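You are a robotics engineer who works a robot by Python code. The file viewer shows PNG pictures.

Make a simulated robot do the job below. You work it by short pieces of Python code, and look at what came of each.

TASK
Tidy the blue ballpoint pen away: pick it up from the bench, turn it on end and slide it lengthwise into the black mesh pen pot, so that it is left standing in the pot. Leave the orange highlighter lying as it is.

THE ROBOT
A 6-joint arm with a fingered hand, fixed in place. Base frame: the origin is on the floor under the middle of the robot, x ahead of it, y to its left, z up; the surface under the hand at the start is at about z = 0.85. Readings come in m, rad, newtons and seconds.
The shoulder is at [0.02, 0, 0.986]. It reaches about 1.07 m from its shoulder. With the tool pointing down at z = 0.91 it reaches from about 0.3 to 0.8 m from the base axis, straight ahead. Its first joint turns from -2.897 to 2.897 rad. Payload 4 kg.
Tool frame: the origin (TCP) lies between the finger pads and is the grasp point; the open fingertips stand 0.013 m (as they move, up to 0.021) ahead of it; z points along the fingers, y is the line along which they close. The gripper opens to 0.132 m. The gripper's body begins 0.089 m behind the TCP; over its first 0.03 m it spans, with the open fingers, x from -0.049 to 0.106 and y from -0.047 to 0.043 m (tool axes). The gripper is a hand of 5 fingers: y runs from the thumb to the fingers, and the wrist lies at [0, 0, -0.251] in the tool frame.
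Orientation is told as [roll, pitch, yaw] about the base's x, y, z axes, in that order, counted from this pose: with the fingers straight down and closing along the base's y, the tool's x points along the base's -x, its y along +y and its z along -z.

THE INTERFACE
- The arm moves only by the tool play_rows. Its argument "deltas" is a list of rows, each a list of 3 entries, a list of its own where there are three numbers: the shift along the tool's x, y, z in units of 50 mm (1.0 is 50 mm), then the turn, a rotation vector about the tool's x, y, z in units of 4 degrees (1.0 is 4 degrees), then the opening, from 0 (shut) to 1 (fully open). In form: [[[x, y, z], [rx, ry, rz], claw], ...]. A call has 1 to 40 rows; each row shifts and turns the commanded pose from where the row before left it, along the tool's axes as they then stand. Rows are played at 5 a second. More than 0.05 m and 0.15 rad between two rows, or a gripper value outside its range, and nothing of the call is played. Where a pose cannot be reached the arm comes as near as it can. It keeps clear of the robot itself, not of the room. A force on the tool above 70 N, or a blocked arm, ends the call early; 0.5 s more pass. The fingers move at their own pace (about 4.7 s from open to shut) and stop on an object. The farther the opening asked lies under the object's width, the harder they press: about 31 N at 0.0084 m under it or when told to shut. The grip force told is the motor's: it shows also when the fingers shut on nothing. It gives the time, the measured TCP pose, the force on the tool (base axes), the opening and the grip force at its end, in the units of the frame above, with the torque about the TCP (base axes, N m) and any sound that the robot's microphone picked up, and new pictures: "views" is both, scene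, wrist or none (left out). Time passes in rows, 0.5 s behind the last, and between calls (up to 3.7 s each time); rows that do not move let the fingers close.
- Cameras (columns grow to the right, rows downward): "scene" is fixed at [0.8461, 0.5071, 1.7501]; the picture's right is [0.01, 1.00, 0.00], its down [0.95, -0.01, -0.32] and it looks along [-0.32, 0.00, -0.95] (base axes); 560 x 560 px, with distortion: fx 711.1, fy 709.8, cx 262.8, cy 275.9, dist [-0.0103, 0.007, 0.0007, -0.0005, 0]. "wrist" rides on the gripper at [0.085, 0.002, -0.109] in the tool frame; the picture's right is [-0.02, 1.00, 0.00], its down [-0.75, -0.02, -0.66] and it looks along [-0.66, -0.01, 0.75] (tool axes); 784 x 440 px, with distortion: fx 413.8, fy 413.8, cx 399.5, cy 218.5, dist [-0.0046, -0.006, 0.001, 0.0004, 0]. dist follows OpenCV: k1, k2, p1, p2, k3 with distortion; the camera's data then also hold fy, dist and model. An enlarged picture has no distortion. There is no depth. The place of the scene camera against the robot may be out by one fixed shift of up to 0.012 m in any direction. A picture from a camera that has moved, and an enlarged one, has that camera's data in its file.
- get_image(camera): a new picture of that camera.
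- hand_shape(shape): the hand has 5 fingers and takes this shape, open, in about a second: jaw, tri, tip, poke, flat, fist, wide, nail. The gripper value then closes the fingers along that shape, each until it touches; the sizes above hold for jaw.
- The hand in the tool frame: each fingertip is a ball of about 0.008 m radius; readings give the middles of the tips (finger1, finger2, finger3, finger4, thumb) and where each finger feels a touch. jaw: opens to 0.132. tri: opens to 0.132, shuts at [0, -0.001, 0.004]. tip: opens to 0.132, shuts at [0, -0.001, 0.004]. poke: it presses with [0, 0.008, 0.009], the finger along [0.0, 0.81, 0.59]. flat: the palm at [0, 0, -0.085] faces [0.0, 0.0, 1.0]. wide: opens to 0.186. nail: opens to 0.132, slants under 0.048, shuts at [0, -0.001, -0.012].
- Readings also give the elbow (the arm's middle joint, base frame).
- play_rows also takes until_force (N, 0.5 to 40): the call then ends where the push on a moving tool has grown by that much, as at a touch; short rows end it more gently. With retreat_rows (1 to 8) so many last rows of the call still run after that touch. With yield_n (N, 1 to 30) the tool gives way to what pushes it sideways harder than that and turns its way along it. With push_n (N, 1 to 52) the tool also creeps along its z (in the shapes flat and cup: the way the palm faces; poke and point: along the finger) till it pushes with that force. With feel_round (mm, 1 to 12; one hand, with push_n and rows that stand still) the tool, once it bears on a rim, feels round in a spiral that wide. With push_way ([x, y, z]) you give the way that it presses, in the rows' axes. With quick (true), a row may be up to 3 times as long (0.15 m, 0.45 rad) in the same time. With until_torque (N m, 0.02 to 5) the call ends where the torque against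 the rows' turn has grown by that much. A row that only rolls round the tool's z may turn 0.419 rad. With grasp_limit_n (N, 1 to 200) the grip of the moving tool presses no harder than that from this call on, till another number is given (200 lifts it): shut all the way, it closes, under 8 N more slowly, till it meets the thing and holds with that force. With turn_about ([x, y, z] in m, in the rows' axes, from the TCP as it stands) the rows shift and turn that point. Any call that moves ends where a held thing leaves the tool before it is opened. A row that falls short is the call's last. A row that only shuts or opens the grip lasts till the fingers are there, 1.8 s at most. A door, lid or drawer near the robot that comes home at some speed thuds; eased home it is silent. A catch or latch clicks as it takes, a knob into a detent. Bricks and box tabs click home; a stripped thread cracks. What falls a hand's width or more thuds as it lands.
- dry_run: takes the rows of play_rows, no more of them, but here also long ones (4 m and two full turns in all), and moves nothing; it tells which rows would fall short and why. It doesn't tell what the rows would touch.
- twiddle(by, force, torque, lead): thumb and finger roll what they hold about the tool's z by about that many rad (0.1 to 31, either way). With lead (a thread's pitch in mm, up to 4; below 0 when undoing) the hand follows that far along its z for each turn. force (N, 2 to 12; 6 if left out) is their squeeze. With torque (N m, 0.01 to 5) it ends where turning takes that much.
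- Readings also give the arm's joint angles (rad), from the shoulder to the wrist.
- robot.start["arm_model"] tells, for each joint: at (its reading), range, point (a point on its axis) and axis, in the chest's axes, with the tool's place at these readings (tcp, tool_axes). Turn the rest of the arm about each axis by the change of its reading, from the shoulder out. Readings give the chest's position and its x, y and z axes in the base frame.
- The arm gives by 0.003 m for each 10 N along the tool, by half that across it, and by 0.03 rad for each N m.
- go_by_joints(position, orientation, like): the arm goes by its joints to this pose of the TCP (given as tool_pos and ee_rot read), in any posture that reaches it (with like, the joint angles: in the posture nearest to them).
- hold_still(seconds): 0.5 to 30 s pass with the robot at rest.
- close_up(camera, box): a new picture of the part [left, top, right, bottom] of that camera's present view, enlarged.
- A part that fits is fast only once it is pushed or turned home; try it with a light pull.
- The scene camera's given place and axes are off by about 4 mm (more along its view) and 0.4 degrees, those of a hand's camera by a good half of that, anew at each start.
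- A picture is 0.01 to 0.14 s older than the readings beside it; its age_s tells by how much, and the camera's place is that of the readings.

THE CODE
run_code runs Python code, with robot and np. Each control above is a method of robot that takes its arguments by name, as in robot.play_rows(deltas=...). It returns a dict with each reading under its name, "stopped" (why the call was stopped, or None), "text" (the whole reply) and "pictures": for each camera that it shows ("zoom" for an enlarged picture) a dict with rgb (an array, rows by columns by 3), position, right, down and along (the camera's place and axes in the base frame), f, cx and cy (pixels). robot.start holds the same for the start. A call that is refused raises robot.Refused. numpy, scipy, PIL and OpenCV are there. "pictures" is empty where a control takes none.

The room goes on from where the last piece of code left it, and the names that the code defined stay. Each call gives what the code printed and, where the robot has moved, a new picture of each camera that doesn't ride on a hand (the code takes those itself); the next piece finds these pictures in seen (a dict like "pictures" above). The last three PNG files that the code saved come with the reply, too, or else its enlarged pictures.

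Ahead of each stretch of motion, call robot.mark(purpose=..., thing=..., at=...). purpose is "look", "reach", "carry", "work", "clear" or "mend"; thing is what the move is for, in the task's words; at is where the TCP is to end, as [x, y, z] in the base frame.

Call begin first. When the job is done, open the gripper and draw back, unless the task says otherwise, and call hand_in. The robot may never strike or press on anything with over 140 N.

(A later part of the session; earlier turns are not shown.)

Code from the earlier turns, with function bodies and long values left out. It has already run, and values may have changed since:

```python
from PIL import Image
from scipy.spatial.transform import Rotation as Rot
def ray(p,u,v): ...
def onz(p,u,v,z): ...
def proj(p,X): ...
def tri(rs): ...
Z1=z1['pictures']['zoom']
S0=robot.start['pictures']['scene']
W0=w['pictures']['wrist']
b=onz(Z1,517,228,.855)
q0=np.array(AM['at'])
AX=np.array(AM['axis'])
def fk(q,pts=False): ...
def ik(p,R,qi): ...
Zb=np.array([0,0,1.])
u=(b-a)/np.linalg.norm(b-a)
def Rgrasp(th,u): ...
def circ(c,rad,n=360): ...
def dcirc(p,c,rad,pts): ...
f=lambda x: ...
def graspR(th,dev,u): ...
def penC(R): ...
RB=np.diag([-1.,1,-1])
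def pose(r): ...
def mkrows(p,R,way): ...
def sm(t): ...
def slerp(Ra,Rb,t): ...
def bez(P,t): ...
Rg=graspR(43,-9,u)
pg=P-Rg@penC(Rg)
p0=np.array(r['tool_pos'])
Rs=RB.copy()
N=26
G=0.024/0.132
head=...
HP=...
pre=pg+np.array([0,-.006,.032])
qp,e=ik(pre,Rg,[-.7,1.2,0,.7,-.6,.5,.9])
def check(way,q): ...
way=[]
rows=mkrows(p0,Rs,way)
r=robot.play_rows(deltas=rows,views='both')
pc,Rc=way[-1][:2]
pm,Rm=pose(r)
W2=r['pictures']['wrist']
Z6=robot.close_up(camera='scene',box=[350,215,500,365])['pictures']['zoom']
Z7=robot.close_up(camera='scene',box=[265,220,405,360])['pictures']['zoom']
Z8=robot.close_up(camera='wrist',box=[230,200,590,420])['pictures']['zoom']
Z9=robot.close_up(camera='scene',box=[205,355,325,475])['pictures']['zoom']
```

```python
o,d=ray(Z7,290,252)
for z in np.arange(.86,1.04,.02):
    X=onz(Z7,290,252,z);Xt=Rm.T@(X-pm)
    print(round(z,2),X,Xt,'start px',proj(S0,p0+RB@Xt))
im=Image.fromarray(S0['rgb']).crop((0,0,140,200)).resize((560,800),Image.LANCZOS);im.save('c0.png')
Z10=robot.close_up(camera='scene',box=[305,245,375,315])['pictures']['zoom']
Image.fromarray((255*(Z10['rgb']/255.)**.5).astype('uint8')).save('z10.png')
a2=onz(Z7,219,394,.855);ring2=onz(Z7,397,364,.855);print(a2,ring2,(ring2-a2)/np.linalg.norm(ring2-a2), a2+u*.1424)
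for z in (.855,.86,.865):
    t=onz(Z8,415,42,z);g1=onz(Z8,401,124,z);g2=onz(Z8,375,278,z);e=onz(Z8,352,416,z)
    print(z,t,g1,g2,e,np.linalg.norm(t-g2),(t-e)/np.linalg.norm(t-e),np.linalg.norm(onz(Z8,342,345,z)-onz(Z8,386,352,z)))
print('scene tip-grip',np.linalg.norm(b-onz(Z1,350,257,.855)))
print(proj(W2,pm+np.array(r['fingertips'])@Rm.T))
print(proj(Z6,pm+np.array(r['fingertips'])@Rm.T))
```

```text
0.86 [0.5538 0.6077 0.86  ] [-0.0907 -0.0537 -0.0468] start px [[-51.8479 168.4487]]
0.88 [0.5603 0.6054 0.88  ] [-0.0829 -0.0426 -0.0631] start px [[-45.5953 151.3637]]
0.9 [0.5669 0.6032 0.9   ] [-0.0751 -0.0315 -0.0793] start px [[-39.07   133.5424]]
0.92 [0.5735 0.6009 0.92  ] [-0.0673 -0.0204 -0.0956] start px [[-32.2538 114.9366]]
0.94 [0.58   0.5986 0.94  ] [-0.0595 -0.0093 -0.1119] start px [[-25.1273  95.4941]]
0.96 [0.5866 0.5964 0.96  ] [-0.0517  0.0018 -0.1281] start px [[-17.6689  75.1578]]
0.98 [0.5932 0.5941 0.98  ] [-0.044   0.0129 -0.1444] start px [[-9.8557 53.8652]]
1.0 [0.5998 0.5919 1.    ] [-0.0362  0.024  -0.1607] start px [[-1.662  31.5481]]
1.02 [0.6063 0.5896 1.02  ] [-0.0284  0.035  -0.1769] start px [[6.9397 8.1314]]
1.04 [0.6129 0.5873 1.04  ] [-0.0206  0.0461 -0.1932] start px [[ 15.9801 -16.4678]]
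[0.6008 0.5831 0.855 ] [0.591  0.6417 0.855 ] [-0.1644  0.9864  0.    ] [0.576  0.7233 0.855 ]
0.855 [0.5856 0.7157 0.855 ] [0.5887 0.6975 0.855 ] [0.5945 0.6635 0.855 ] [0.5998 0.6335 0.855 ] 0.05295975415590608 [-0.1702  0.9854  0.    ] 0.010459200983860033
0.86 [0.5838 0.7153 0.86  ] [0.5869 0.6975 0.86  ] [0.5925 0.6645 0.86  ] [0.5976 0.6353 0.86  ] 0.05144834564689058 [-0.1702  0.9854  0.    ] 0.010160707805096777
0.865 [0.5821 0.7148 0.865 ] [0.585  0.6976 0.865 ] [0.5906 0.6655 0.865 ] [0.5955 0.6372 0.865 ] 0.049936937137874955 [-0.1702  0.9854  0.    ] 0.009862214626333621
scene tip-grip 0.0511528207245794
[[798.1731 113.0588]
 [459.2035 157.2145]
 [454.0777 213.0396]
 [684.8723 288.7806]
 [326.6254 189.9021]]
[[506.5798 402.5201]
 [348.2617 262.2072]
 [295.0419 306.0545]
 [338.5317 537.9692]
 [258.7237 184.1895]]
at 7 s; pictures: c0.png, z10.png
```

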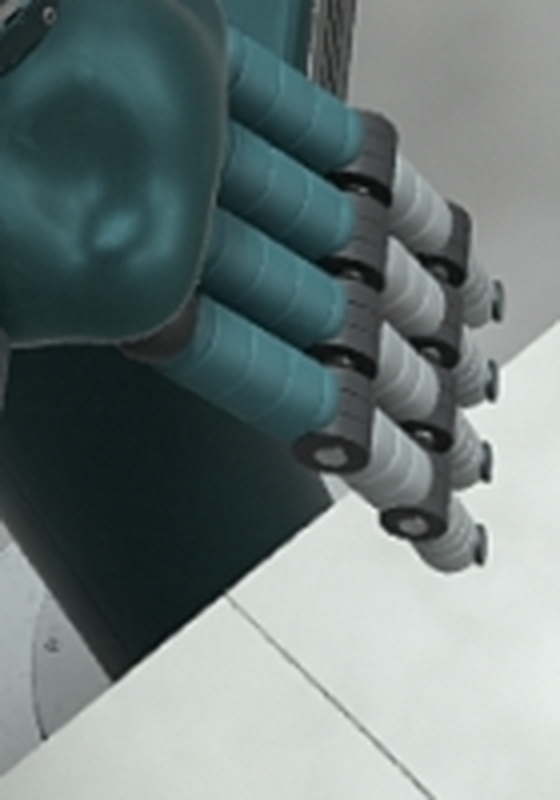

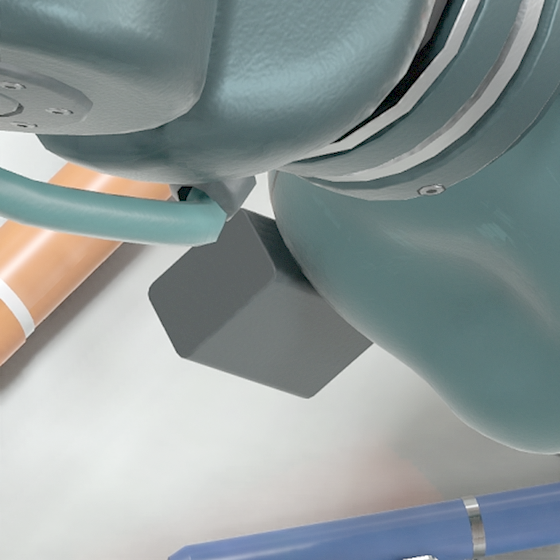

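```python
from PIL import ImageDraw
def overlay(p,tips,name,rad=(.008,.008,.008,.008,.01),extra=None):
    im=Image.fromarray(p['rgb']).copy();d=ImageDraw.Draw(im)
    for X,rr in zip(tips,rad):
        c=proj(p,X)[0];k=p['f']*rr/((X-p['position'])@p['along'])
        d.ellipse([c[0]-k,c[1]-k,c[0]+k,c[1]+k],outline='red')
    if extra is not None:
        for X in extra:
            c=proj(p,X)[0];d.ellipse([c[0]-2,c[1]-2,c[0]+2,c[1]+2],fill='lime')
    im.save(name)
tips=pm+np.array(r['fingertips'])@Rm.T
Za=robot.close_up(camera='wrist',box=[270,105,530,255])['pictures']['zoom'];overlay(Za,tips,'za.png')
Zc=robot.close_up(camera='scene',box=[410,285,500,375])['pictures']['zoom'];overlay(Zc,tips,'zc.png')
print(Za['f'],Zc['f'],Rm.T@(Za['position']-pm))
Zd=robot.close_up(camera='wrist',box=[70,365,200,440])['pictures']['zoom'];Image.fromarray(Zd['rgb']).save('zd.png')
```

```text
1221.1 4410.4 [ 0.0854  0.0027 -0.1091]
at 7 s; pictures: za.png, zc.png, zd.png
```

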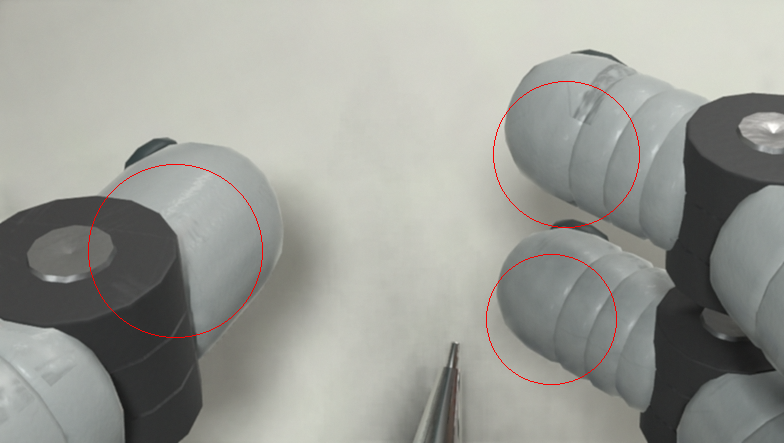

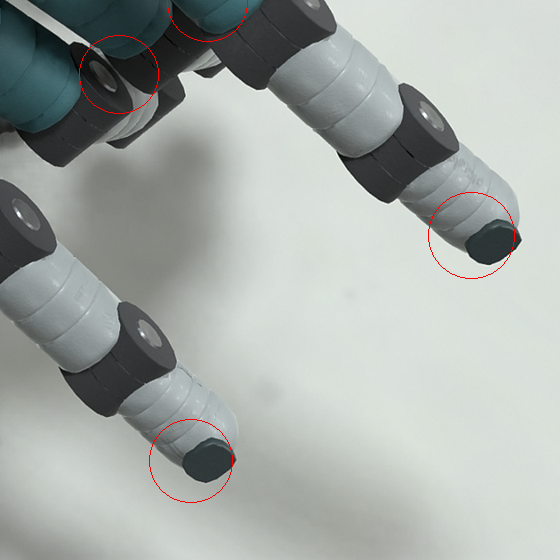

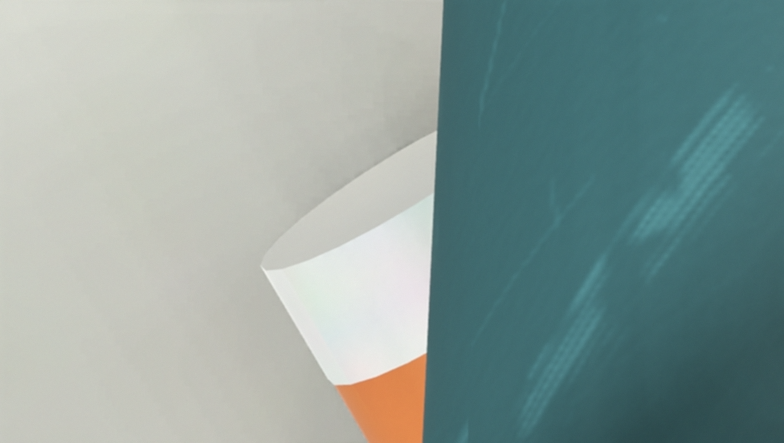

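```python
u2=np.array([-0.1702,0.9854,0]);POT=np.array([.734,.508,.946])
Rg=graspR(43,-3,u2);P=np.array([.5972,.6385,.8552]);pg=P-Rg@penC(Rg)
pre=pg+[0,0,.018]
H=pg+HP@Rg.T;print(H,np.linalg.norm(H[:,:2]-POT[:2],axis=1))
n=9
way=[(bez([pc,pc+[.022,-.025,0],pre+[0,.012,.012],pre],sm(i/n)),slerp(Rc,Rg,sm(i/n)),G) for i in range(1,n+1)]
dr=robot.dry_run(deltas=mkrows(pc,Rc,way+[(pg-[0,0,.004],Rg,G)]));print(dr['text'])
if 'every row' in dr['text'] and np.linalg.norm(H[:,:2]-POT[:2],axis=1).min()>.06:
    robot.mark(purpose='reach',thing='blue ballpoint pen',at=[float(x) for x in pg])
    r=robot.play_rows(deltas=mkrows(pc,Rc,way),views='both');print(r['text'])
    pc,Rc=way[-1][:2]
    pm,Rm=pose(r);print(pm-pc,Rot.from_matrix(Rm@Rc.T).as_rotvec())
    W3=r['pictures']['wrist'];tips=pm+np.array(r['fingertips'])@Rm.T;print(tips)
    Image.fromarray(W3['rgb']).save('w3.png')
    Za=robot.close_up(camera='wrist',box=[230,120,590,320])['pictures']['zoom'];overlay(Za,tips,'za.png')
```

```text
[[0.5845 0.5288 0.8854]
 [0.5886 0.4942 0.9227]
 [0.67   0.5712 0.9153]
 [0.6741 0.5367 0.9526]
 [0.5024 0.6249 0.9835]
 [0.5065 0.5904 1.0208]
 [0.5879 0.6674 1.0134]
 [0.592  0.6328 1.0507]
 [0.6712 0.7013 0.9275]
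 [0.7072 0.6592 0.8846]
 [0.5209 0.6038 0.8402]] [0.1509 0.146  0.09   0.0664 0.2594 0.2419 0.2162 0.1891 0.2032 0.1536 0.2336]
every row is in reach
fingertips at the last pose, as now bent (base frame): [[0.665, 0.696, 0.923], [0.605, 0.659, 0.871], [0.617, 0.645, 0.857], [0.701, 0.654, 0.881], [0.574, 0.633, 0.853]]
time: 8.8
tool_pos: [0.5949, 0.6404, 0.8824]
ee_rot: [0.393, 0.66, -0.865]
ft_force: [-0.5, -0.1, 1.0]
wrist_torque: [-0.01, 0.0, 0.02]
finger_gap: 0.0243
grasp_force: 0.2
shape: tip
fingertips: [[0.0352, 0.1026, -0.012], [0.0115, 0.0205, 0.005], [-0.0124, 0.0204, 0.0051], [-0.0352, 0.1034, -0.0117], [0.0006, -0.0239, 0.0031]]
joint angles: [-0.585, 1.145, 0.0, 0.763, -0.852, 0.625, 0.742]
elbow: [0.3799, 0.2374, 1.1373]
joints allow a turn about the tool's z of: [2.269, -3.665]
chest position: [-0.0012, -0.0003, 0.9859]
chest axes: [[1.0, 0.0, 0.0], [0.0, 1.0, 0.0], [0.0, 0.0, 1.0]]
[ 0.0005  0.0001 -0.0015] [ 0.0027 -0.0029 -0.0041]
[[0.6655 0.6966 0.9438]
 [0.6062 0.6593 0.892 ]
 [0.6183 0.645  0.8772]
 [0.7023 0.6548 0.9006]
 [0.5739 0.6328 0.8733]]
at 9 s; pictures: scene, w3.png, za.png
```

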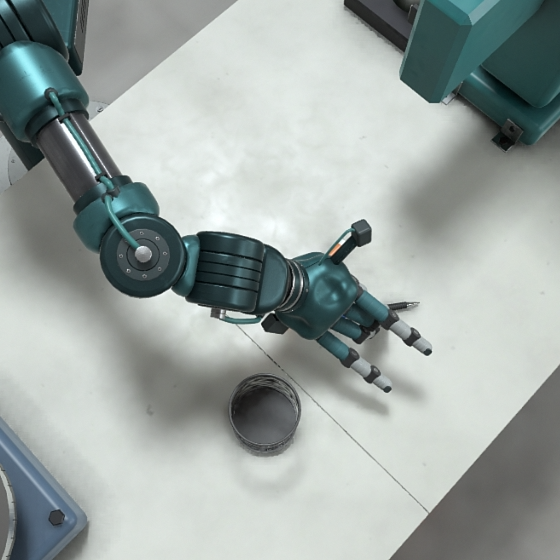

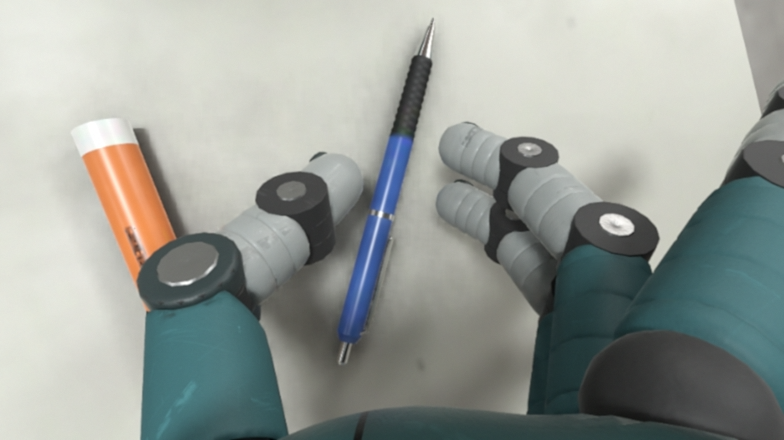

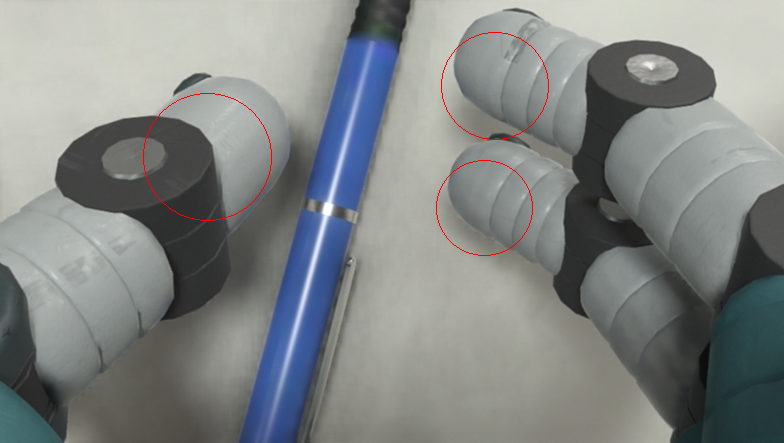

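```python
print('tip',tri([ray(Z8,415,42),ray(W3,433,18)]))
print('grip',tri([ray(Z8,375,278),ray(Za,373,42)]))
def corr(p):
    q=dict(p);q['position']=p['position']-.0016*p['right']+.003*p['down'];return q
for z in (.853,.855,.858):
    t=onz(corr(W3),433,18,z);bt=onz(corr(W3),342.5,364,z);rg=onz(corr(Za),330,211,z);cl=onz(corr(Za),352,257,z+.003)
    uu=(t-bt)/np.linalg.norm(t-bt);vv=np.cross(uu,Zb)
    print(z,t,bt,rg,np.linalg.norm(t-bt),uu)
    print('  clip end',(cl-rg)@uu,(cl-rg)@vv,' tips s,lat',[(round((X-rg)@uu,4),round((X-rg)@vv,4)) for X in tips[[1,2,4]]])
def intool(p,uv,x):
    o,d=ray(corr(p),*uv);o=Rm.T@(o-pm);d=Rm.T@d;return o+d*(x-o[0])/d[0]
print('thumb J',intool(W3,(291,191),.011),intool(W3,(188,264),.014),'f2 J',intool(W3,(529,149),.021),intool(W3,(617,224),.023))
Zs=robot.close_up(camera='scene',box=[330,260,450,400])['pictures']['zoom'];overlay(Zs,tips,'zs.png',extra=[t])
```

```text
tip (array([0.5838, 0.7153, 0.8604]), [np.float64(0.00011591358626687725), np.float64(0.00011591358626696674)])
grip (array([0.5919, 0.6651, 0.8624]), [np.float64(0.0003202953719893085), np.float64(0.00032029537198943004)])
0.853 [0.5848 0.7163 0.853 ] [0.6106 0.5724 0.853 ] [0.5999 0.6323 0.853 ] 0.14618334862041424 [-0.1765  0.9843  0.    ]
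  clip end -0.007270922334906852 0.005487900837960629  tips s,lat [(np.float64(0.0255), np.float64(0.011)), (np.float64(0.0092), np.float64(0.0204)), (np.float64(0.0051), np.float64(-0.0254))]
0.855 [0.5845 0.715  0.855 ] [0.61   0.5729 0.855 ] [0.5994 0.6321 0.855 ] 0.14438053536109416 [-0.1765  0.9843  0.    ]
  clip end -0.007181935273115847 0.005409671681610623  tips s,lat [(np.float64(0.0256), np.float64(0.0115)), (np.float64(0.0093), np.float64(0.0209)), (np.float64(0.0052), np.float64(-0.025))]
0.858 [0.5841 0.7132 0.858 ] [0.6091 0.5737 0.858 ] [0.5987 0.6318 0.858 ] 0.14167631547211387 [-0.1765  0.9843  0.    ]
  clip end -0.0070484546804291046 0.005292327947085541  tips s,lat [(np.float64(0.0258), np.float64(0.0122)), (np.float64(0.0095), np.float64(0.0216)), (np.float64(0.0054), np.float64(-0.0242))]
thumb J [ 0.011  -0.0314 -0.0158] [ 0.014  -0.0483 -0.0469] f2 J [ 0.021   0.0365 -0.0113] [ 0.023   0.047  -0.0453]
at 9 s; pictures: zs.png
```

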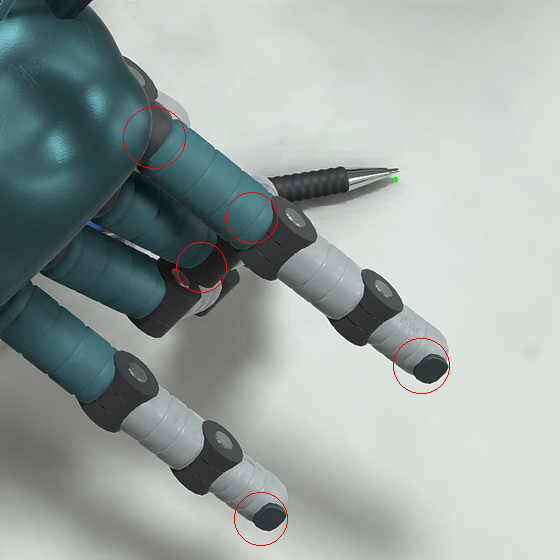

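```python
gb=onz(corr(Za),373,42,.858)
overlay(Z7,[],'z7.png',extra=[bt,rg,gb,t]);overlay(corr(Z8),[],'z8.png',extra=[bt,rg,gb,t])
W3b=robot.get_image(camera='wrist')['pictures']['wrist']
def bluec(p):
    im=p['rgb'].astype(int);m=(im[...,2]-im[...,0]>35)&(im[...,2]-im[...,1]>25);ys,xs=np.nonzero(m);return xs.mean(),ys.mean(),xs.min(),xs.max(),ys.min(),ys.max(),len(xs)
print(bluec(W3),bluec(W3b));print(bluec(Z7),bluec(Z1))
print(proj(Z7,[bt,rg]))
overlay(corr(W3b),[],'w3.png',extra=[bt,rg,gb,t])
```

```text
(np.float64(374.3261862219575), np.float64(237.16339090728607), np.int64(338), np.int64(412), np.int64(134), np.int64(341), 5037) (np.float64(374.3650288442411), np.float64(236.94827929182415), np.int64(338), np.int64(412), np.int64(134), np.int64(341), 5027)
(np.float64(358.721922145651), np.float64(368.26876513317194), np.int64(245), np.int64(474), np.int64(340), np.int64(399), 5369) (np.float64(221.7243070885455), np.float64(278.3403237674761), np.int64(78), np.int64(355), np.int64(242), np.int64(318), 8154)
[[191.7805 416.5059]
 [369.008  384.4649]]
at 9 s; pictures: z7.png, z8.png, w3.png
```

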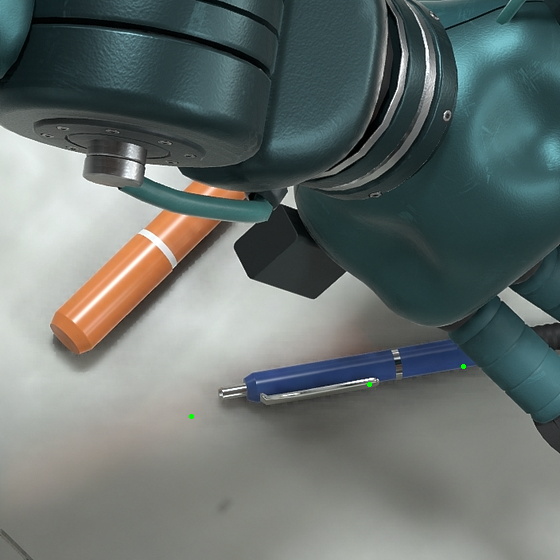

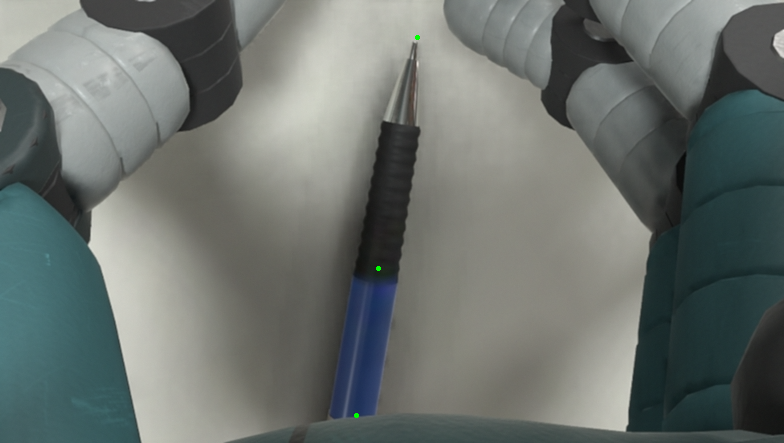

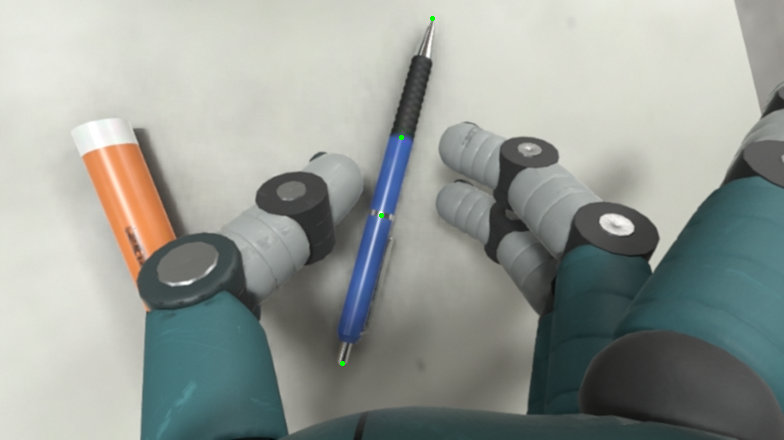

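```python
sh=-.0035*uu+.0007*vv
G1=0.013/0.132
way=[]
for i,dz in enumerate([.002,.004,.006,.008]): way.append((pc+sh*min(1,(i+1)/3)-Zb*dz,Rc,G+(G1-G)*min(1,(i+1)/3)))
for i in range(1,11): way.append((pc+sh-Zb*(.008+.001*i),Rc,G1))
robot.mark(purpose='reach',thing='blue ballpoint pen',at=[float(x) for x in pc+sh-Zb*.014])
r=robot.play_rows(deltas=mkrows(pc,Rc,way),views='both',until_force=2.5);print(r['text'])
pm,Rm=pose(r);tips=pm+np.array(r['fingertips'])@Rm.T;print(tips)
Za=robot.close_up(camera='wrist',box=[230,120,590,320])['pictures']['zoom'];overlay(corr(Za),tips,'za.png')
```

```text
time: 11.8
tool_pos: [0.596, 0.6358, 0.8691]
ee_rot: [0.393, 0.66, -0.865]
ft_force: [0.7, 0.2, 1.7]
wrist_torque: [-0.01, 0.03, 0.02]
finger_gap: 0.0122
grasp_force: 0.2
shape: tip
fingertips: [[0.0348, 0.1017, -0.0124], [0.0117, 0.0139, 0.0052], [-0.012, 0.0132, 0.0051], [-0.0352, 0.1017, -0.0128], [-0.0008, -0.0164, 0.003]]
touch: [-, -, -, -, [-0.006, -0.0175, 0.0153]]
joint angles: [-0.581, 1.15, 0.0, 0.791, -0.836, 0.606, 0.71]
elbow: [0.3791, 0.236, 1.1363]
joints allow a turn about the tool's z of: [2.269, -3.665]
chest position: [-0.0012, -0.0003, 0.9859]
chest axes: [[1.0, 0.0, 0.0], [0.0, 1.0, 0.0], [0.0, 0.0, 1.0]]
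stopped in row 12: the force on the tool changed by as much as was asked; the commanded pose now lies on the row's line, as far along as the tool got
[[0.6661 0.6911 0.9303]
 [0.6015 0.6522 0.8767]
 [0.6131 0.6376 0.862 ]
 [0.702  0.6487 0.8876]
 [0.5822 0.6305 0.8615]]
at 12 s; pictures: scene, za.png
```

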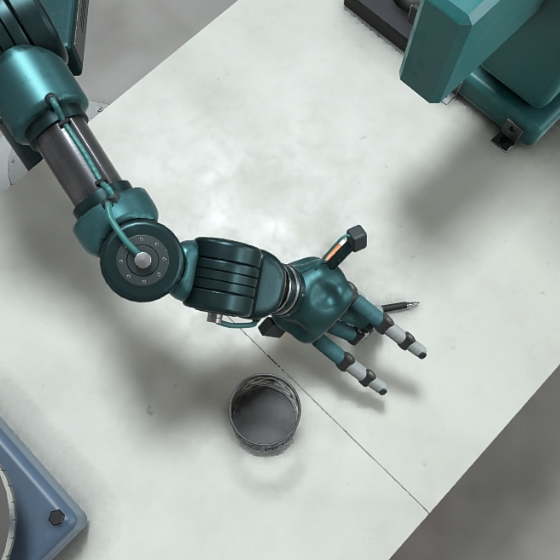

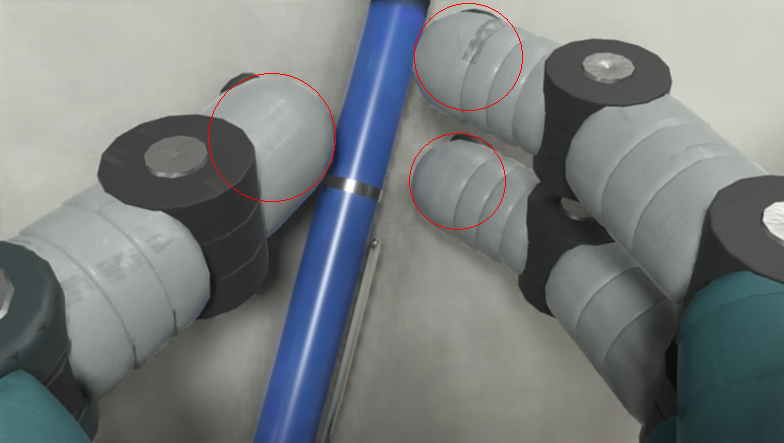

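```python
def rel(dps,gs,R): return [[list(map(float,R.T@np.array(d)/.05)),[0,0,0],float(g)] for d,g in zip(dps,gs)]
robot.mark(purpose='reach',thing='blue ballpoint pen',at=[float(x) for x in pm-Zb*.0015])
r=robot.play_rows(deltas=rel([[-.0004,0,-.0007],[-.0004,0,-.0008]]+[[0,0,0]]*5,[0]*7,Rc),views='both',grasp_limit_n=5);print(r['text'])
pm,Rm=pose(r);tips=pm+np.array(r['fingertips'])@Rm.T;print(tips)
print(r['touch'])
Za=robot.close_up(camera='wrist',box=[230,120,590,320])['pictures']['zoom'];overlay(corr(Za),tips,'za.png')
W4=r['pictures']['wrist'];Image.fromarray(W4['rgb']).save('w4.png')
```

```text
time: 14.1
tool_pos: [0.5934, 0.6356, 0.8699]
ee_rot: [0.392, 0.66, -0.865]
ft_force: [1.4, 0.1, 3.4]
mean force: [0.47, -0.29, 1.91]
wrist_torque: [0.02, -0.02, 0.02]
finger_gap: 0.0001
grasp_force: 5.2
shape: tip
fingertips: [[0.035, 0.0823, 0.0007], [0.0117, 0.0024, 0.0038], [-0.012, 0.006, 0.0059], [-0.0349, 0.0862, -0.0001], [-0.0001, -0.0079, 0.0018]]
touch: [-, -, [-0.0104, 0.001, 0.008], -, [-0.0021, -0.0041, 0.0064]]
joint angles: [-0.583, 1.141, 0.0, 0.81, -0.829, 0.597, 0.702]
elbow: [0.3796, 0.2372, 1.1361]
joints allow a turn about the tool's z of: [2.269, -3.665]
chest position: [-0.0012, -0.0003, 0.9859]
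chest axes: [[1.0, 0.0, 0.0], [0.0, 1.0, 0.0], [0.0, 0.0, 1.0]]
[[0.6458 0.6918 0.9157]
 [0.5892 0.6462 0.875 ]
 [0.6042 0.6349 0.86  ]
 [0.685  0.6509 0.8746]
 [0.5866 0.6334 0.8661]]
[None, None, [-0.0104, 0.001, 0.008], None, [-0.0021, -0.0041, 0.0064]]
at 14 s; pictures: scene, za.png, w4.png
```

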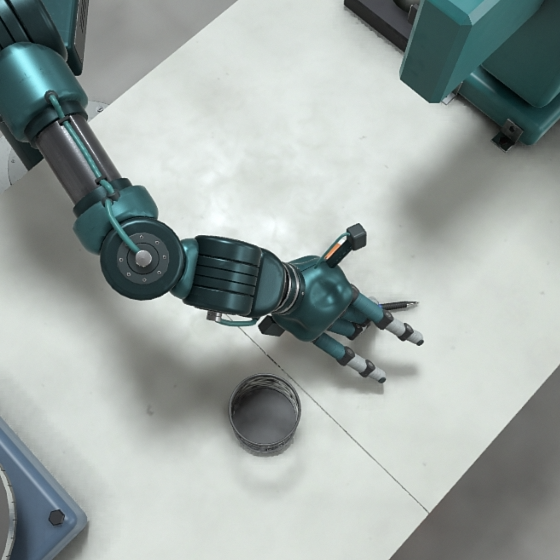

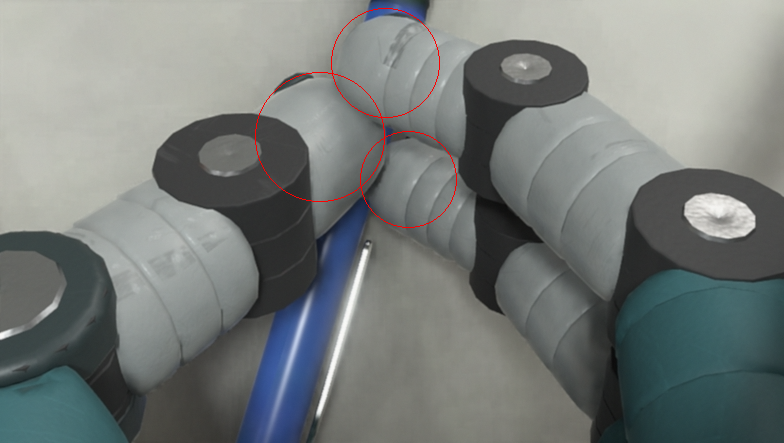

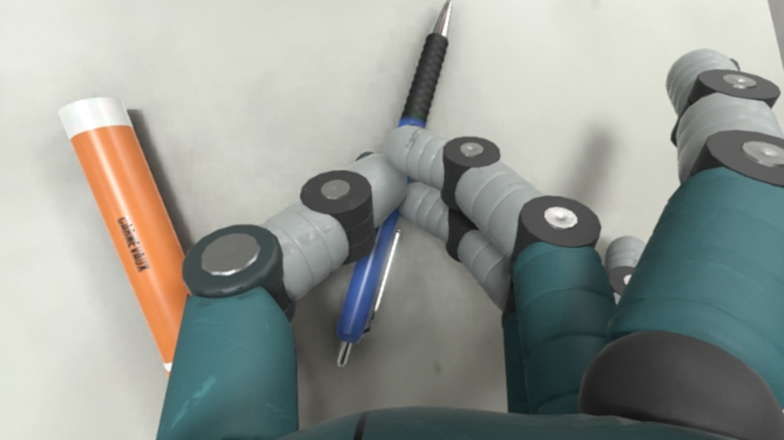

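```python
r4=r
print('pen',onz(corr(W4),341,366,.856),onz(corr(W4),438,36,.856), 'before',onz(corr(W3),342.5,364,.856),onz(corr(W3),422,57,.856))
Zh=robot.close_up(camera='wrist',box=[30,70,190,160])['pictures']['zoom'];Image.fromarray(Zh['rgb']).save('zh.png')
Zi=robot.close_up(camera='wrist',box=[300,110,520,260])['pictures']['zoom'];Image.fromarray(Zi['rgb']).save('zi.png')
ps,Rs_=pose(robot.start);t0=ps+np.array(robot.start['fingertips'])@Rs_.T
big=dict(corr(W0));big['rgb']=np.array(Image.fromarray(W0['rgb']).resize((1568,880),Image.LANCZOS));big.update(f=2*W0['f'],fy=2*W0['fy'],cx=2*W0['cx']+.5,cy=2*W0['cy']+.5)
overlay(big,t0,'w0o.png')
```

```text
pen [0.6047 0.5701 0.856 ] [0.5864 0.6953 0.856 ] before [0.6097 0.5732 0.856 ] [0.5871 0.6974 0.856 ]
at 14 s; pictures: zh.png, zi.png, w0o.png
```

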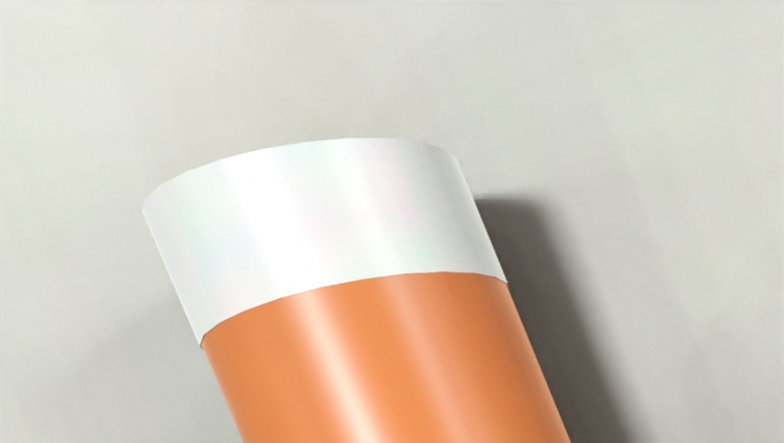

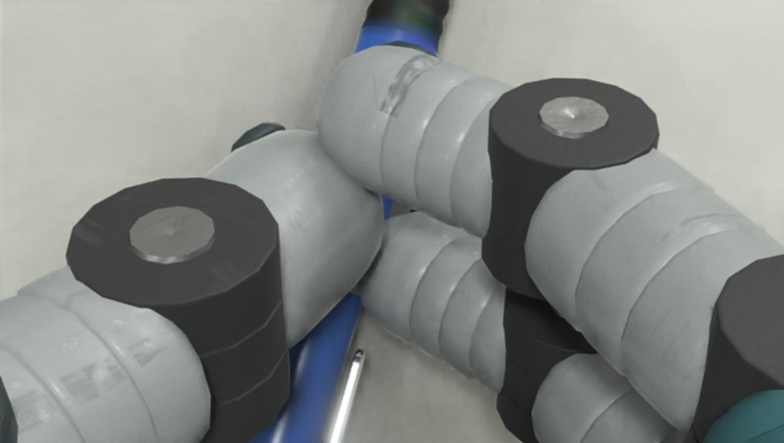

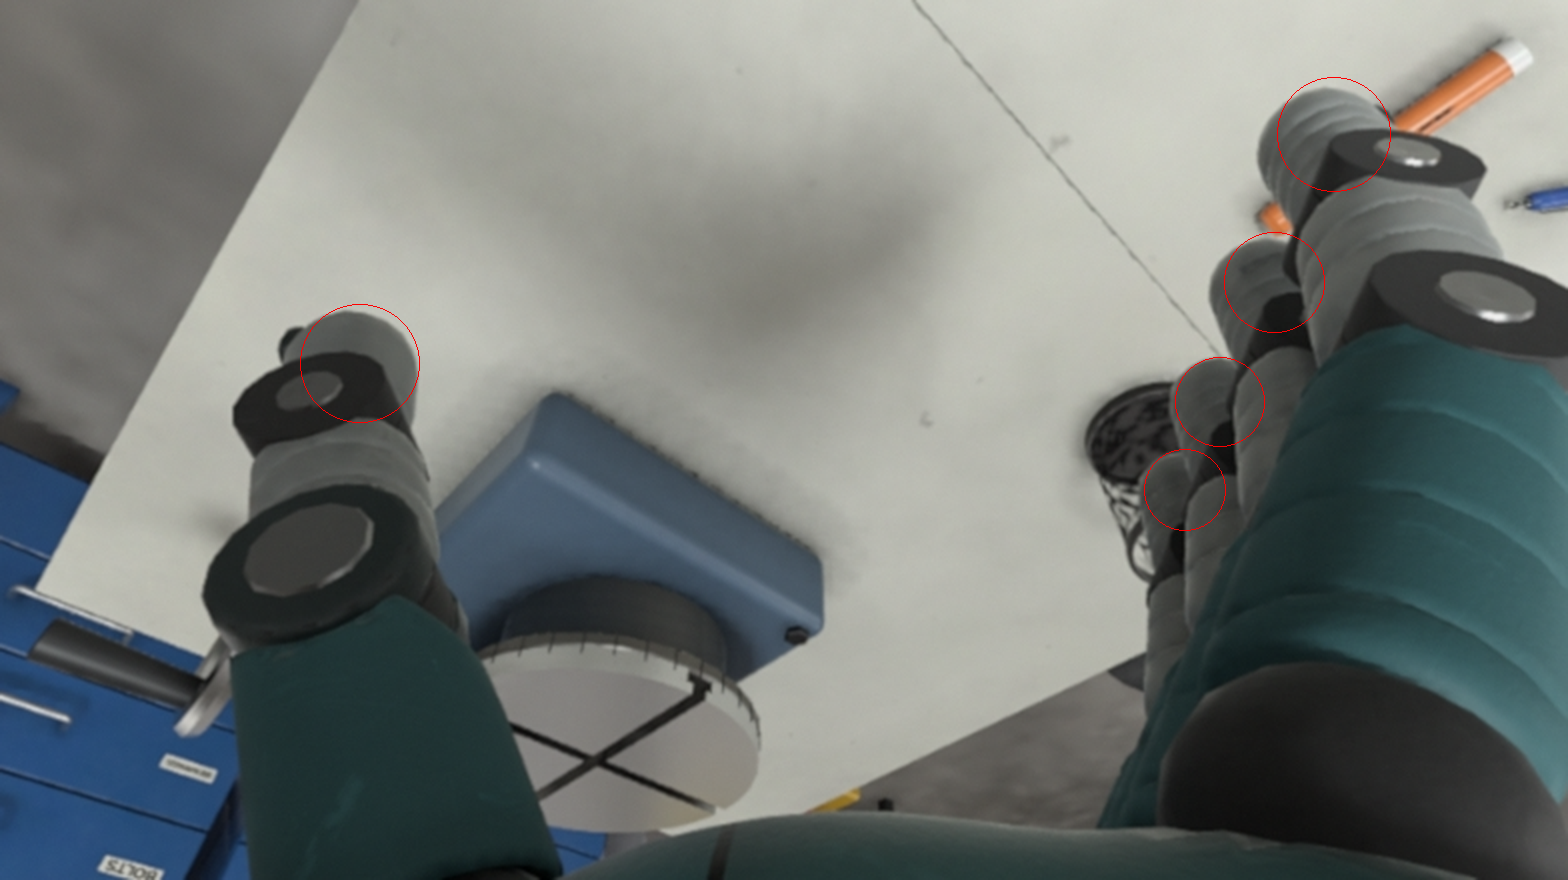

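```python
bt=onz(corr(W4),341,366,.855);cb=onz(corr(W4),438,36,.855);uu=(cb-bt)/np.linalg.norm(cb-bt);vv=np.cross(uu,Zb);print(bt,uu)
def nailR(ty,tx,uu):
    R=Rgrasp(0,uu)
    d=uu*np.tan(np.radians(ty))+np.cross(uu,Zb)*np.tan(np.radians(tx))-Zb;d/=np.linalg.norm(d)
    ax=np.cross(-Zb,d);return Rot.from_rotvec(ax/np.linalg.norm(ax)*np.arcsin(np.linalg.norm(ax))).as_matrix()@R
qn=np.array(r['joint angles'])
for s in (.03,.04,.05,.072):
    for ty,tx in((3,3),(4,4),(5,5),(6,6),(7,7),(8,8),(10,10),(12,12)):
        R=nailR(ty,tx,uu);P=bt+uu*s;P[2]=.851
        q,e=ik(P,R,qn);q2,e2=ik(P-R[:,2]*.05,R,q)
        if e<.003:print(s,ty,tx,q,round(e,4),'| up',q2[[3,4]],round(e2,4))
```

```text
[0.605  0.5698 0.855 ] [-0.1451  0.9894  0.    ]
0.03 4 4 [-0.7855  1.3245  0.      0.2379 -0.1228  1.4747  0.7628] 0.0022 | up [ 0.2469 -0.0881] 0.0052
0.03 5 5 [-0.787   1.2587  0.      0.387  -0.09    1.3733  0.7307] 0.0 | up [ 0.3001 -0.1939] 0.0009
0.03 6 6 [-0.7876  1.2039  0.      0.5116 -0.0732  1.2794  0.7137] 0.0 | up [ 0.4863 -0.1013] 0.0
0.03 7 7 [-0.787   1.1662  0.      0.5978 -0.069   1.2066  0.708 ] 0.0 | up [ 0.595 -0.085] 0.0
0.03 8 8 [-0.786   1.1358  0.      0.668  -0.0679  1.1427  0.7049] 0.0 | up [ 0.6788 -0.0793] 0.0
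0.03 10 10 [-0.7837  1.0869  0.      0.7829 -0.0689  1.0289  0.7015] 0.0 | up [ 0.8122 -0.0765] 0.0
0.03 12 12 [-0.7812  1.0479  0.      0.8774 -0.0716  0.9261  0.699 ] 0.0 | up [ 0.9203 -0.0775] 0.0
0.04 5 5 [-0.7939  1.3279  0.      0.2323 -0.1253  1.4525  0.7738] 0.0022 | up [ 0.2573 -0.1305] 0.0044
0.04 6 6 [-0.7959  1.2589  0.      0.3888 -0.0893  1.3468  0.7388] 0.0 | up [ 0.3249 -0.1672] 0.0
0.04 7 7 [-0.7966  1.2047  0.      0.5123 -0.0735  1.2533  0.7228] 0.0 | up [ 0.5095 -0.0938] 0.0
0.04 8 8 [-0.796   1.1675  0.      0.5981 -0.0691  1.1807  0.7168] 0.0 | up [ 0.6116 -0.0816] 0.0
0.04 10 10 [-0.7942  1.1117  0.      0.7284 -0.0674  1.0583  0.7113] 0.0 | up [ 0.7612 -0.0749] 0.0
0.04 12 12 [-0.792   1.0691  0.      0.8311 -0.0687  0.951   0.7081] 0.0 | up [ 0.8775 -0.0743] 0.0
0.05 6 6 [-0.8028  1.3315  0.      0.2264 -0.1227  1.4304  0.7802] 0.0021 | up [ 0.2554 -0.1473] 0.0034
0.05 7 7 [-0.805   1.2602  0.      0.3886 -0.0872  1.3213  0.7457] 0.0 | up [ 0.3819 -0.1221] 0.0
0.05 8 8 [-0.8056  1.2064  0.      0.5117 -0.0726  1.228   0.7308] 0.0 | up [ 0.5296 -0.0872] 0.0
0.05 10 10 [-0.8044  1.1397  0.      0.6668 -0.0663  1.0917  0.7214] 0.0 | up [ 0.7044 -0.0738] 0.0
0.05 12 12 [-0.8026  1.0921  0.      0.7805 -0.0661  0.9783  0.7171] 0.0 | up [ 0.8312 -0.0714] 0.0
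0.072 10 10 [-0.8259  1.2221  0.      0.4841 -0.0686  1.1915  0.7471] 0.0 | up [ 0.5446 -0.0754] 0.0
0.072 12 12 [-0.8252  1.1528  0.      0.6468 -0.0612  1.0507  0.7371] 0.0 | up [ 0.7125 -0.0656] 0.0
at 14 s; pictures: none, as the robot has not moved
```

```python
head=np.array([onz(S0,a_,b_,.85+h) for a_,b_ in((400,79),(415,91),(429,102),(440,102),(455,65),(470,25),(425,0),(480,65)) for h in np.linspace(.15,.48,34)])
def armclear(q):
    _,R,J=fk(q,True);ax=np.cross(J[5]-J[4],R[:,2]);
    R5=np.eye(3)
    for i in (0,1,3,4):R5=R5@Rot.from_rotvec(AX[i]*(q[i]-q0[i])).as_matrix()
    a6=R5@AX[5];a5=R5@AX[4]
    def cyl(c,ax,hl,rad):
        d=head-c;al=d@ax;pr=np.linalg.norm(d-np.outer(al,ax),axis=1)
        return np.hypot(np.maximum(abs(al)-hl,0),np.maximum(pr-rad,0)).min()
    return min(cyl(J[5],a6,.06,.045),cyl(J[4],a5,.065,.047))
def check(way,q):
    worst=9
    for pn,Rn,g in way:
        q,e=ik(pn,Rn,q);H=pn+HP@Rn.T;hc=np.min(np.linalg.norm(H[:,None]-head,axis=2));ac=armclear(q);worst=min(worst,hc,ac)
        print(pn,q,round(e,4),'hand',hc.round(3),'arm',ac.round(3))
    return worst
Rn_=nailR(7.5,7.5,uu);P=bt+uu*.042;P[2]=.851;pre=P-Rn_[:,2]*.05
qa,_=ik(pm+Zb*.002,Rc,qn);qb,e=ik(pre,Rn_,[-.79,1.1,0,.55,-.08,1.2,.72]);print(qb,e)
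way=[(pm+Zb*.0005,Rc,.05),(pm+Zb*.002,Rc,.09)]
n=11
for i in range(1,n+1):
    t_=sm(i/n);_,Ri=fk(qa+(qb-qa)*sm((i-1)/(n-1)))
    way.append((bez([pm+Zb*.002,pm+[-.003,-.005,.035],pre],min(1,t_+.08*np.sin(np.pi*i/n))),Ri,min(G+.1,.09+.04*i)))
wc=check(way,qn);rows=mkrows(pm,Rc,way);dr=robot.dry_run(deltas=rows);print(dr['text'])
if 'every row' in dr['text'] and wc>.025:
    robot.mark(purpose='mend',thing='blue ballpoint pen',at=[float(x) for x in pre])
    r=robot.play_rows(deltas=rows,views='both');print(r['text']);pc,Rc=way[-1][:2]
    Image.fromarray(r['pictures']['wrist']['rgb']).save('w5.png')
```

```text
[-0.795   1.1276  0.      0.5473 -0.0876  1.2832  0.7357] 1.2664345871102624e-11
[0.5934 0.6356 0.8704] [-0.5821  1.1427  0.      0.8042 -0.8352  0.6044  0.7062] 0.0 hand 0.141 arm 0.189
[0.5934 0.6356 0.8719] [-0.5819  1.1416  0.      0.8022 -0.8368  0.6065  0.709 ] 0.0 hand 0.141 arm 0.188
[0.5931 0.6351 0.8748] [-0.5814  1.1373  0.      0.8034 -0.8389  0.6088  0.7117] 0.0 hand 0.139 arm 0.187
[0.5927 0.6339 0.8799] [-0.5881  1.1205  0.      0.8144 -0.8165  0.6264  0.7111] 0.0 hand 0.135 arm 0.179
[0.5923 0.6319 0.8857] [-0.6077  1.09    0.      0.8352 -0.7511  0.6693  0.7048] 0.0 hand 0.125 arm 0.162
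[0.592  0.6289 0.8913] [-0.6372  1.0577  0.      0.8515 -0.6551  0.7324  0.6983] 0.0 hand 0.111 arm 0.14
[0.5919 0.6249 0.8958] [-0.6725  1.0338  0.      0.8519 -0.5413  0.8112  0.6954] 0.0 hand 0.098 arm 0.116
[0.5921 0.6201 0.8988] [-0.7085  1.0249  0.      0.8302 -0.4231  0.9013  0.6976] 0.0 hand 0.088 arm 0.093
[0.5924 0.615  0.9004] [-0.7405  1.0325  0.      0.7855 -0.3126  0.9978  0.7043] 0.0 hand 0.084 arm 0.075
[0.5928 0.6102 0.9008] [-0.7652  1.0539  0.      0.7223 -0.2189  1.0944  0.7137] 0.0 hand 0.086 arm 0.063
[0.5932 0.6063 0.9005] [-0.7818  1.0832  0.      0.6498 -0.148   1.1828  0.7235] 0.0 hand 0.091 arm 0.055
[0.5934 0.6041 0.9002] [-0.7913  1.1118  0.      0.5835 -0.103   1.2515  0.7314] 0.0 hand 0.095 arm 0.051
[0.5935 0.604  0.9002] [-0.795   1.1276  0.      0.5473 -0.0876  1.2832  0.7357] 0.0 hand 0.097 arm 0.05
every row is in reach
fingertips at the last pose, as now bent (base frame): [[0.67, 0.651, 0.913], [0.596, 0.618, 0.897], [0.604, 0.595, 0.892], [0.685, 0.583, 0.905], [0.587, 0.605, 0.896]]
time: 17.9
tool_pos: [0.5948, 0.6063, 0.899]
ee_rot: [0.131, 0.129, -1.417]
ft_force: [0.3, -0.6, 0.4]
wrist_torque: [0.02, 0.01, 0.02]
finger_gap: 0.037
grasp_force: 0.0
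shape: tip
fingertips: [[0.0346, 0.1011, -0.0107], [0.0115, 0.0263, 0.0051], [-0.0121, 0.0269, 0.0053], [-0.0343, 0.0985, -0.0087], [0.0, -0.0288, 0.0032]]
joint angles: [-0.798, 1.136, 0.0, 0.534, -0.077, 1.29, 0.73]
elbow: [0.3222, 0.3081, 1.1428]
joints allow a turn about the tool's z of: [2.269, -3.665]
chest position: [-0.0012, -0.0003, 0.9859]
chest axes: [[1.0, 0.0, 0.0], [0.0, 1.0, 0.0], [0.0, 0.0, 1.0]]
at 18 s; pictures: scene, w5.png
```

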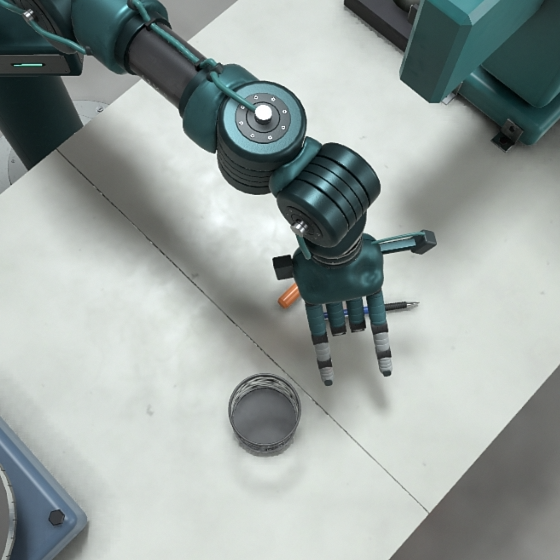

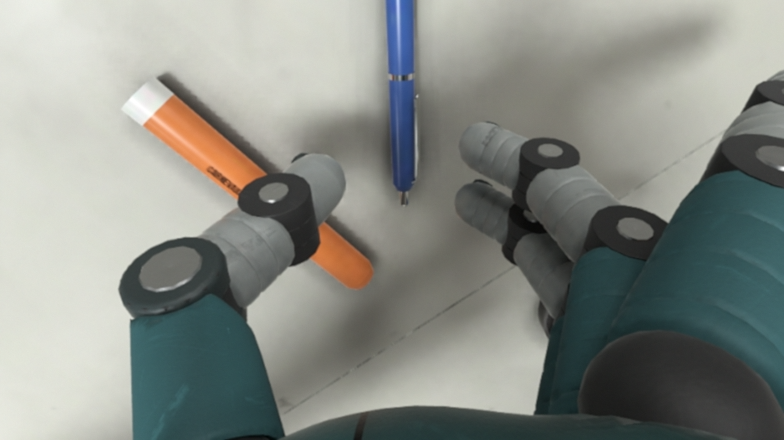

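```python
robot.mark(purpose='reach',thing='blue ballpoint pen',at=[float(x) for x in P])
r=robot.hand_shape(shape='nail');print(r['text'])
g0=r['finger_gap']/.132;G2=.023/.132
nw=max(0,int(np.ceil((g0-.45)*23.5)))
way=[(pc,Rc,g0+(.45-g0)*(i+1)/nw) for i in range(nw)]
gs=min(g0,.45)
way+=[(pc+Rc[:,2]*.026*sm(i/8),Rc,gs+(G2-gs)*min(1,i/6)) for i in range(1,9)]
r=robot.play_rows(deltas=mkrows(pc,Rc,way),views='both',grasp_limit_n=200);print(r['text']);pc=way[-1][0]
pm,Rm=pose(r);tips=pm+np.array(r['fingertips'])@Rm.T;print(tips,pm-pc)
W5=r['pictures']['wrist'];Image.fromarray(W5['rgb']).save('w5.png')
Za=robot.close_up(camera='wrist',box=[230,90,590,290])['pictures']['zoom'];overlay(corr(Za),tips,'za.png')
```

```text
time: 18.8
tool_pos: [0.5949, 0.6063, 0.899]
ee_rot: [0.131, 0.129, -1.417]
ft_force: [-0.7, -0.5, -0.2]
wrist_torque: [-0.02, -0.01, 0.02]
finger_gap: 0.1317
grasp_force: 0.1
shape: nail
fingertips: [[0.0346, 0.1011, -0.0107], [0.0115, 0.0722, 0.0056], [-0.0122, 0.0726, 0.0069], [-0.0348, 0.1034, -0.0128], [0.0, -0.0706, 0.0054]]
joint angles: [-0.798, 1.134, 0.0, 0.534, -0.075, 1.288, 0.726]
elbow: [0.3222, 0.3081, 1.1428]
chest position: [-0.0012, -0.0003, 0.9859]
chest axes: [[1.0, 0.0, 0.0], [0.0, 1.0, 0.0], [0.0, 0.0, 1.0]]
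time: 26.1
tool_pos: [0.5955, 0.609, 0.8737]
ee_rot: [0.134, 0.127, -1.416]
ft_force: [-1.2, -0.6, -0.2]
wrist_torque: [-0.01, 0.01, -0.01]
finger_gap: 0.0235
grasp_force: 0.1
shape: nail
fingertips: [[0.0346, 0.1029, -0.0114], [0.0125, 0.0184, -0.011], [-0.0123, 0.0178, -0.0109], [-0.0346, 0.103, -0.0119], [0.0001, -0.0224, -0.0127]]
joint angles: [-0.799, 1.164, 0.0, 0.541, -0.065, 1.253, 0.719]
elbow: [0.322, 0.308, 1.1297]
joints allow a turn about the tool's z of: [2.269, -3.665]
chest position: [-0.0012, -0.0003, 0.9859]
chest axes: [[1.0, 0.0, 0.0], [0.0, 1.0, 0.0], [0.0, 0.0, 1.0]]
[[0.69   0.6553 0.9029]
 [0.6104 0.6222 0.8885]
 [0.6136 0.5978 0.8852]
 [0.7006 0.5874 0.8947]
 [0.5721 0.6042 0.8832]] [-0.0008  0.0011 -0.0009]
at 26 s; pictures: scene, w5.png, za.png
```

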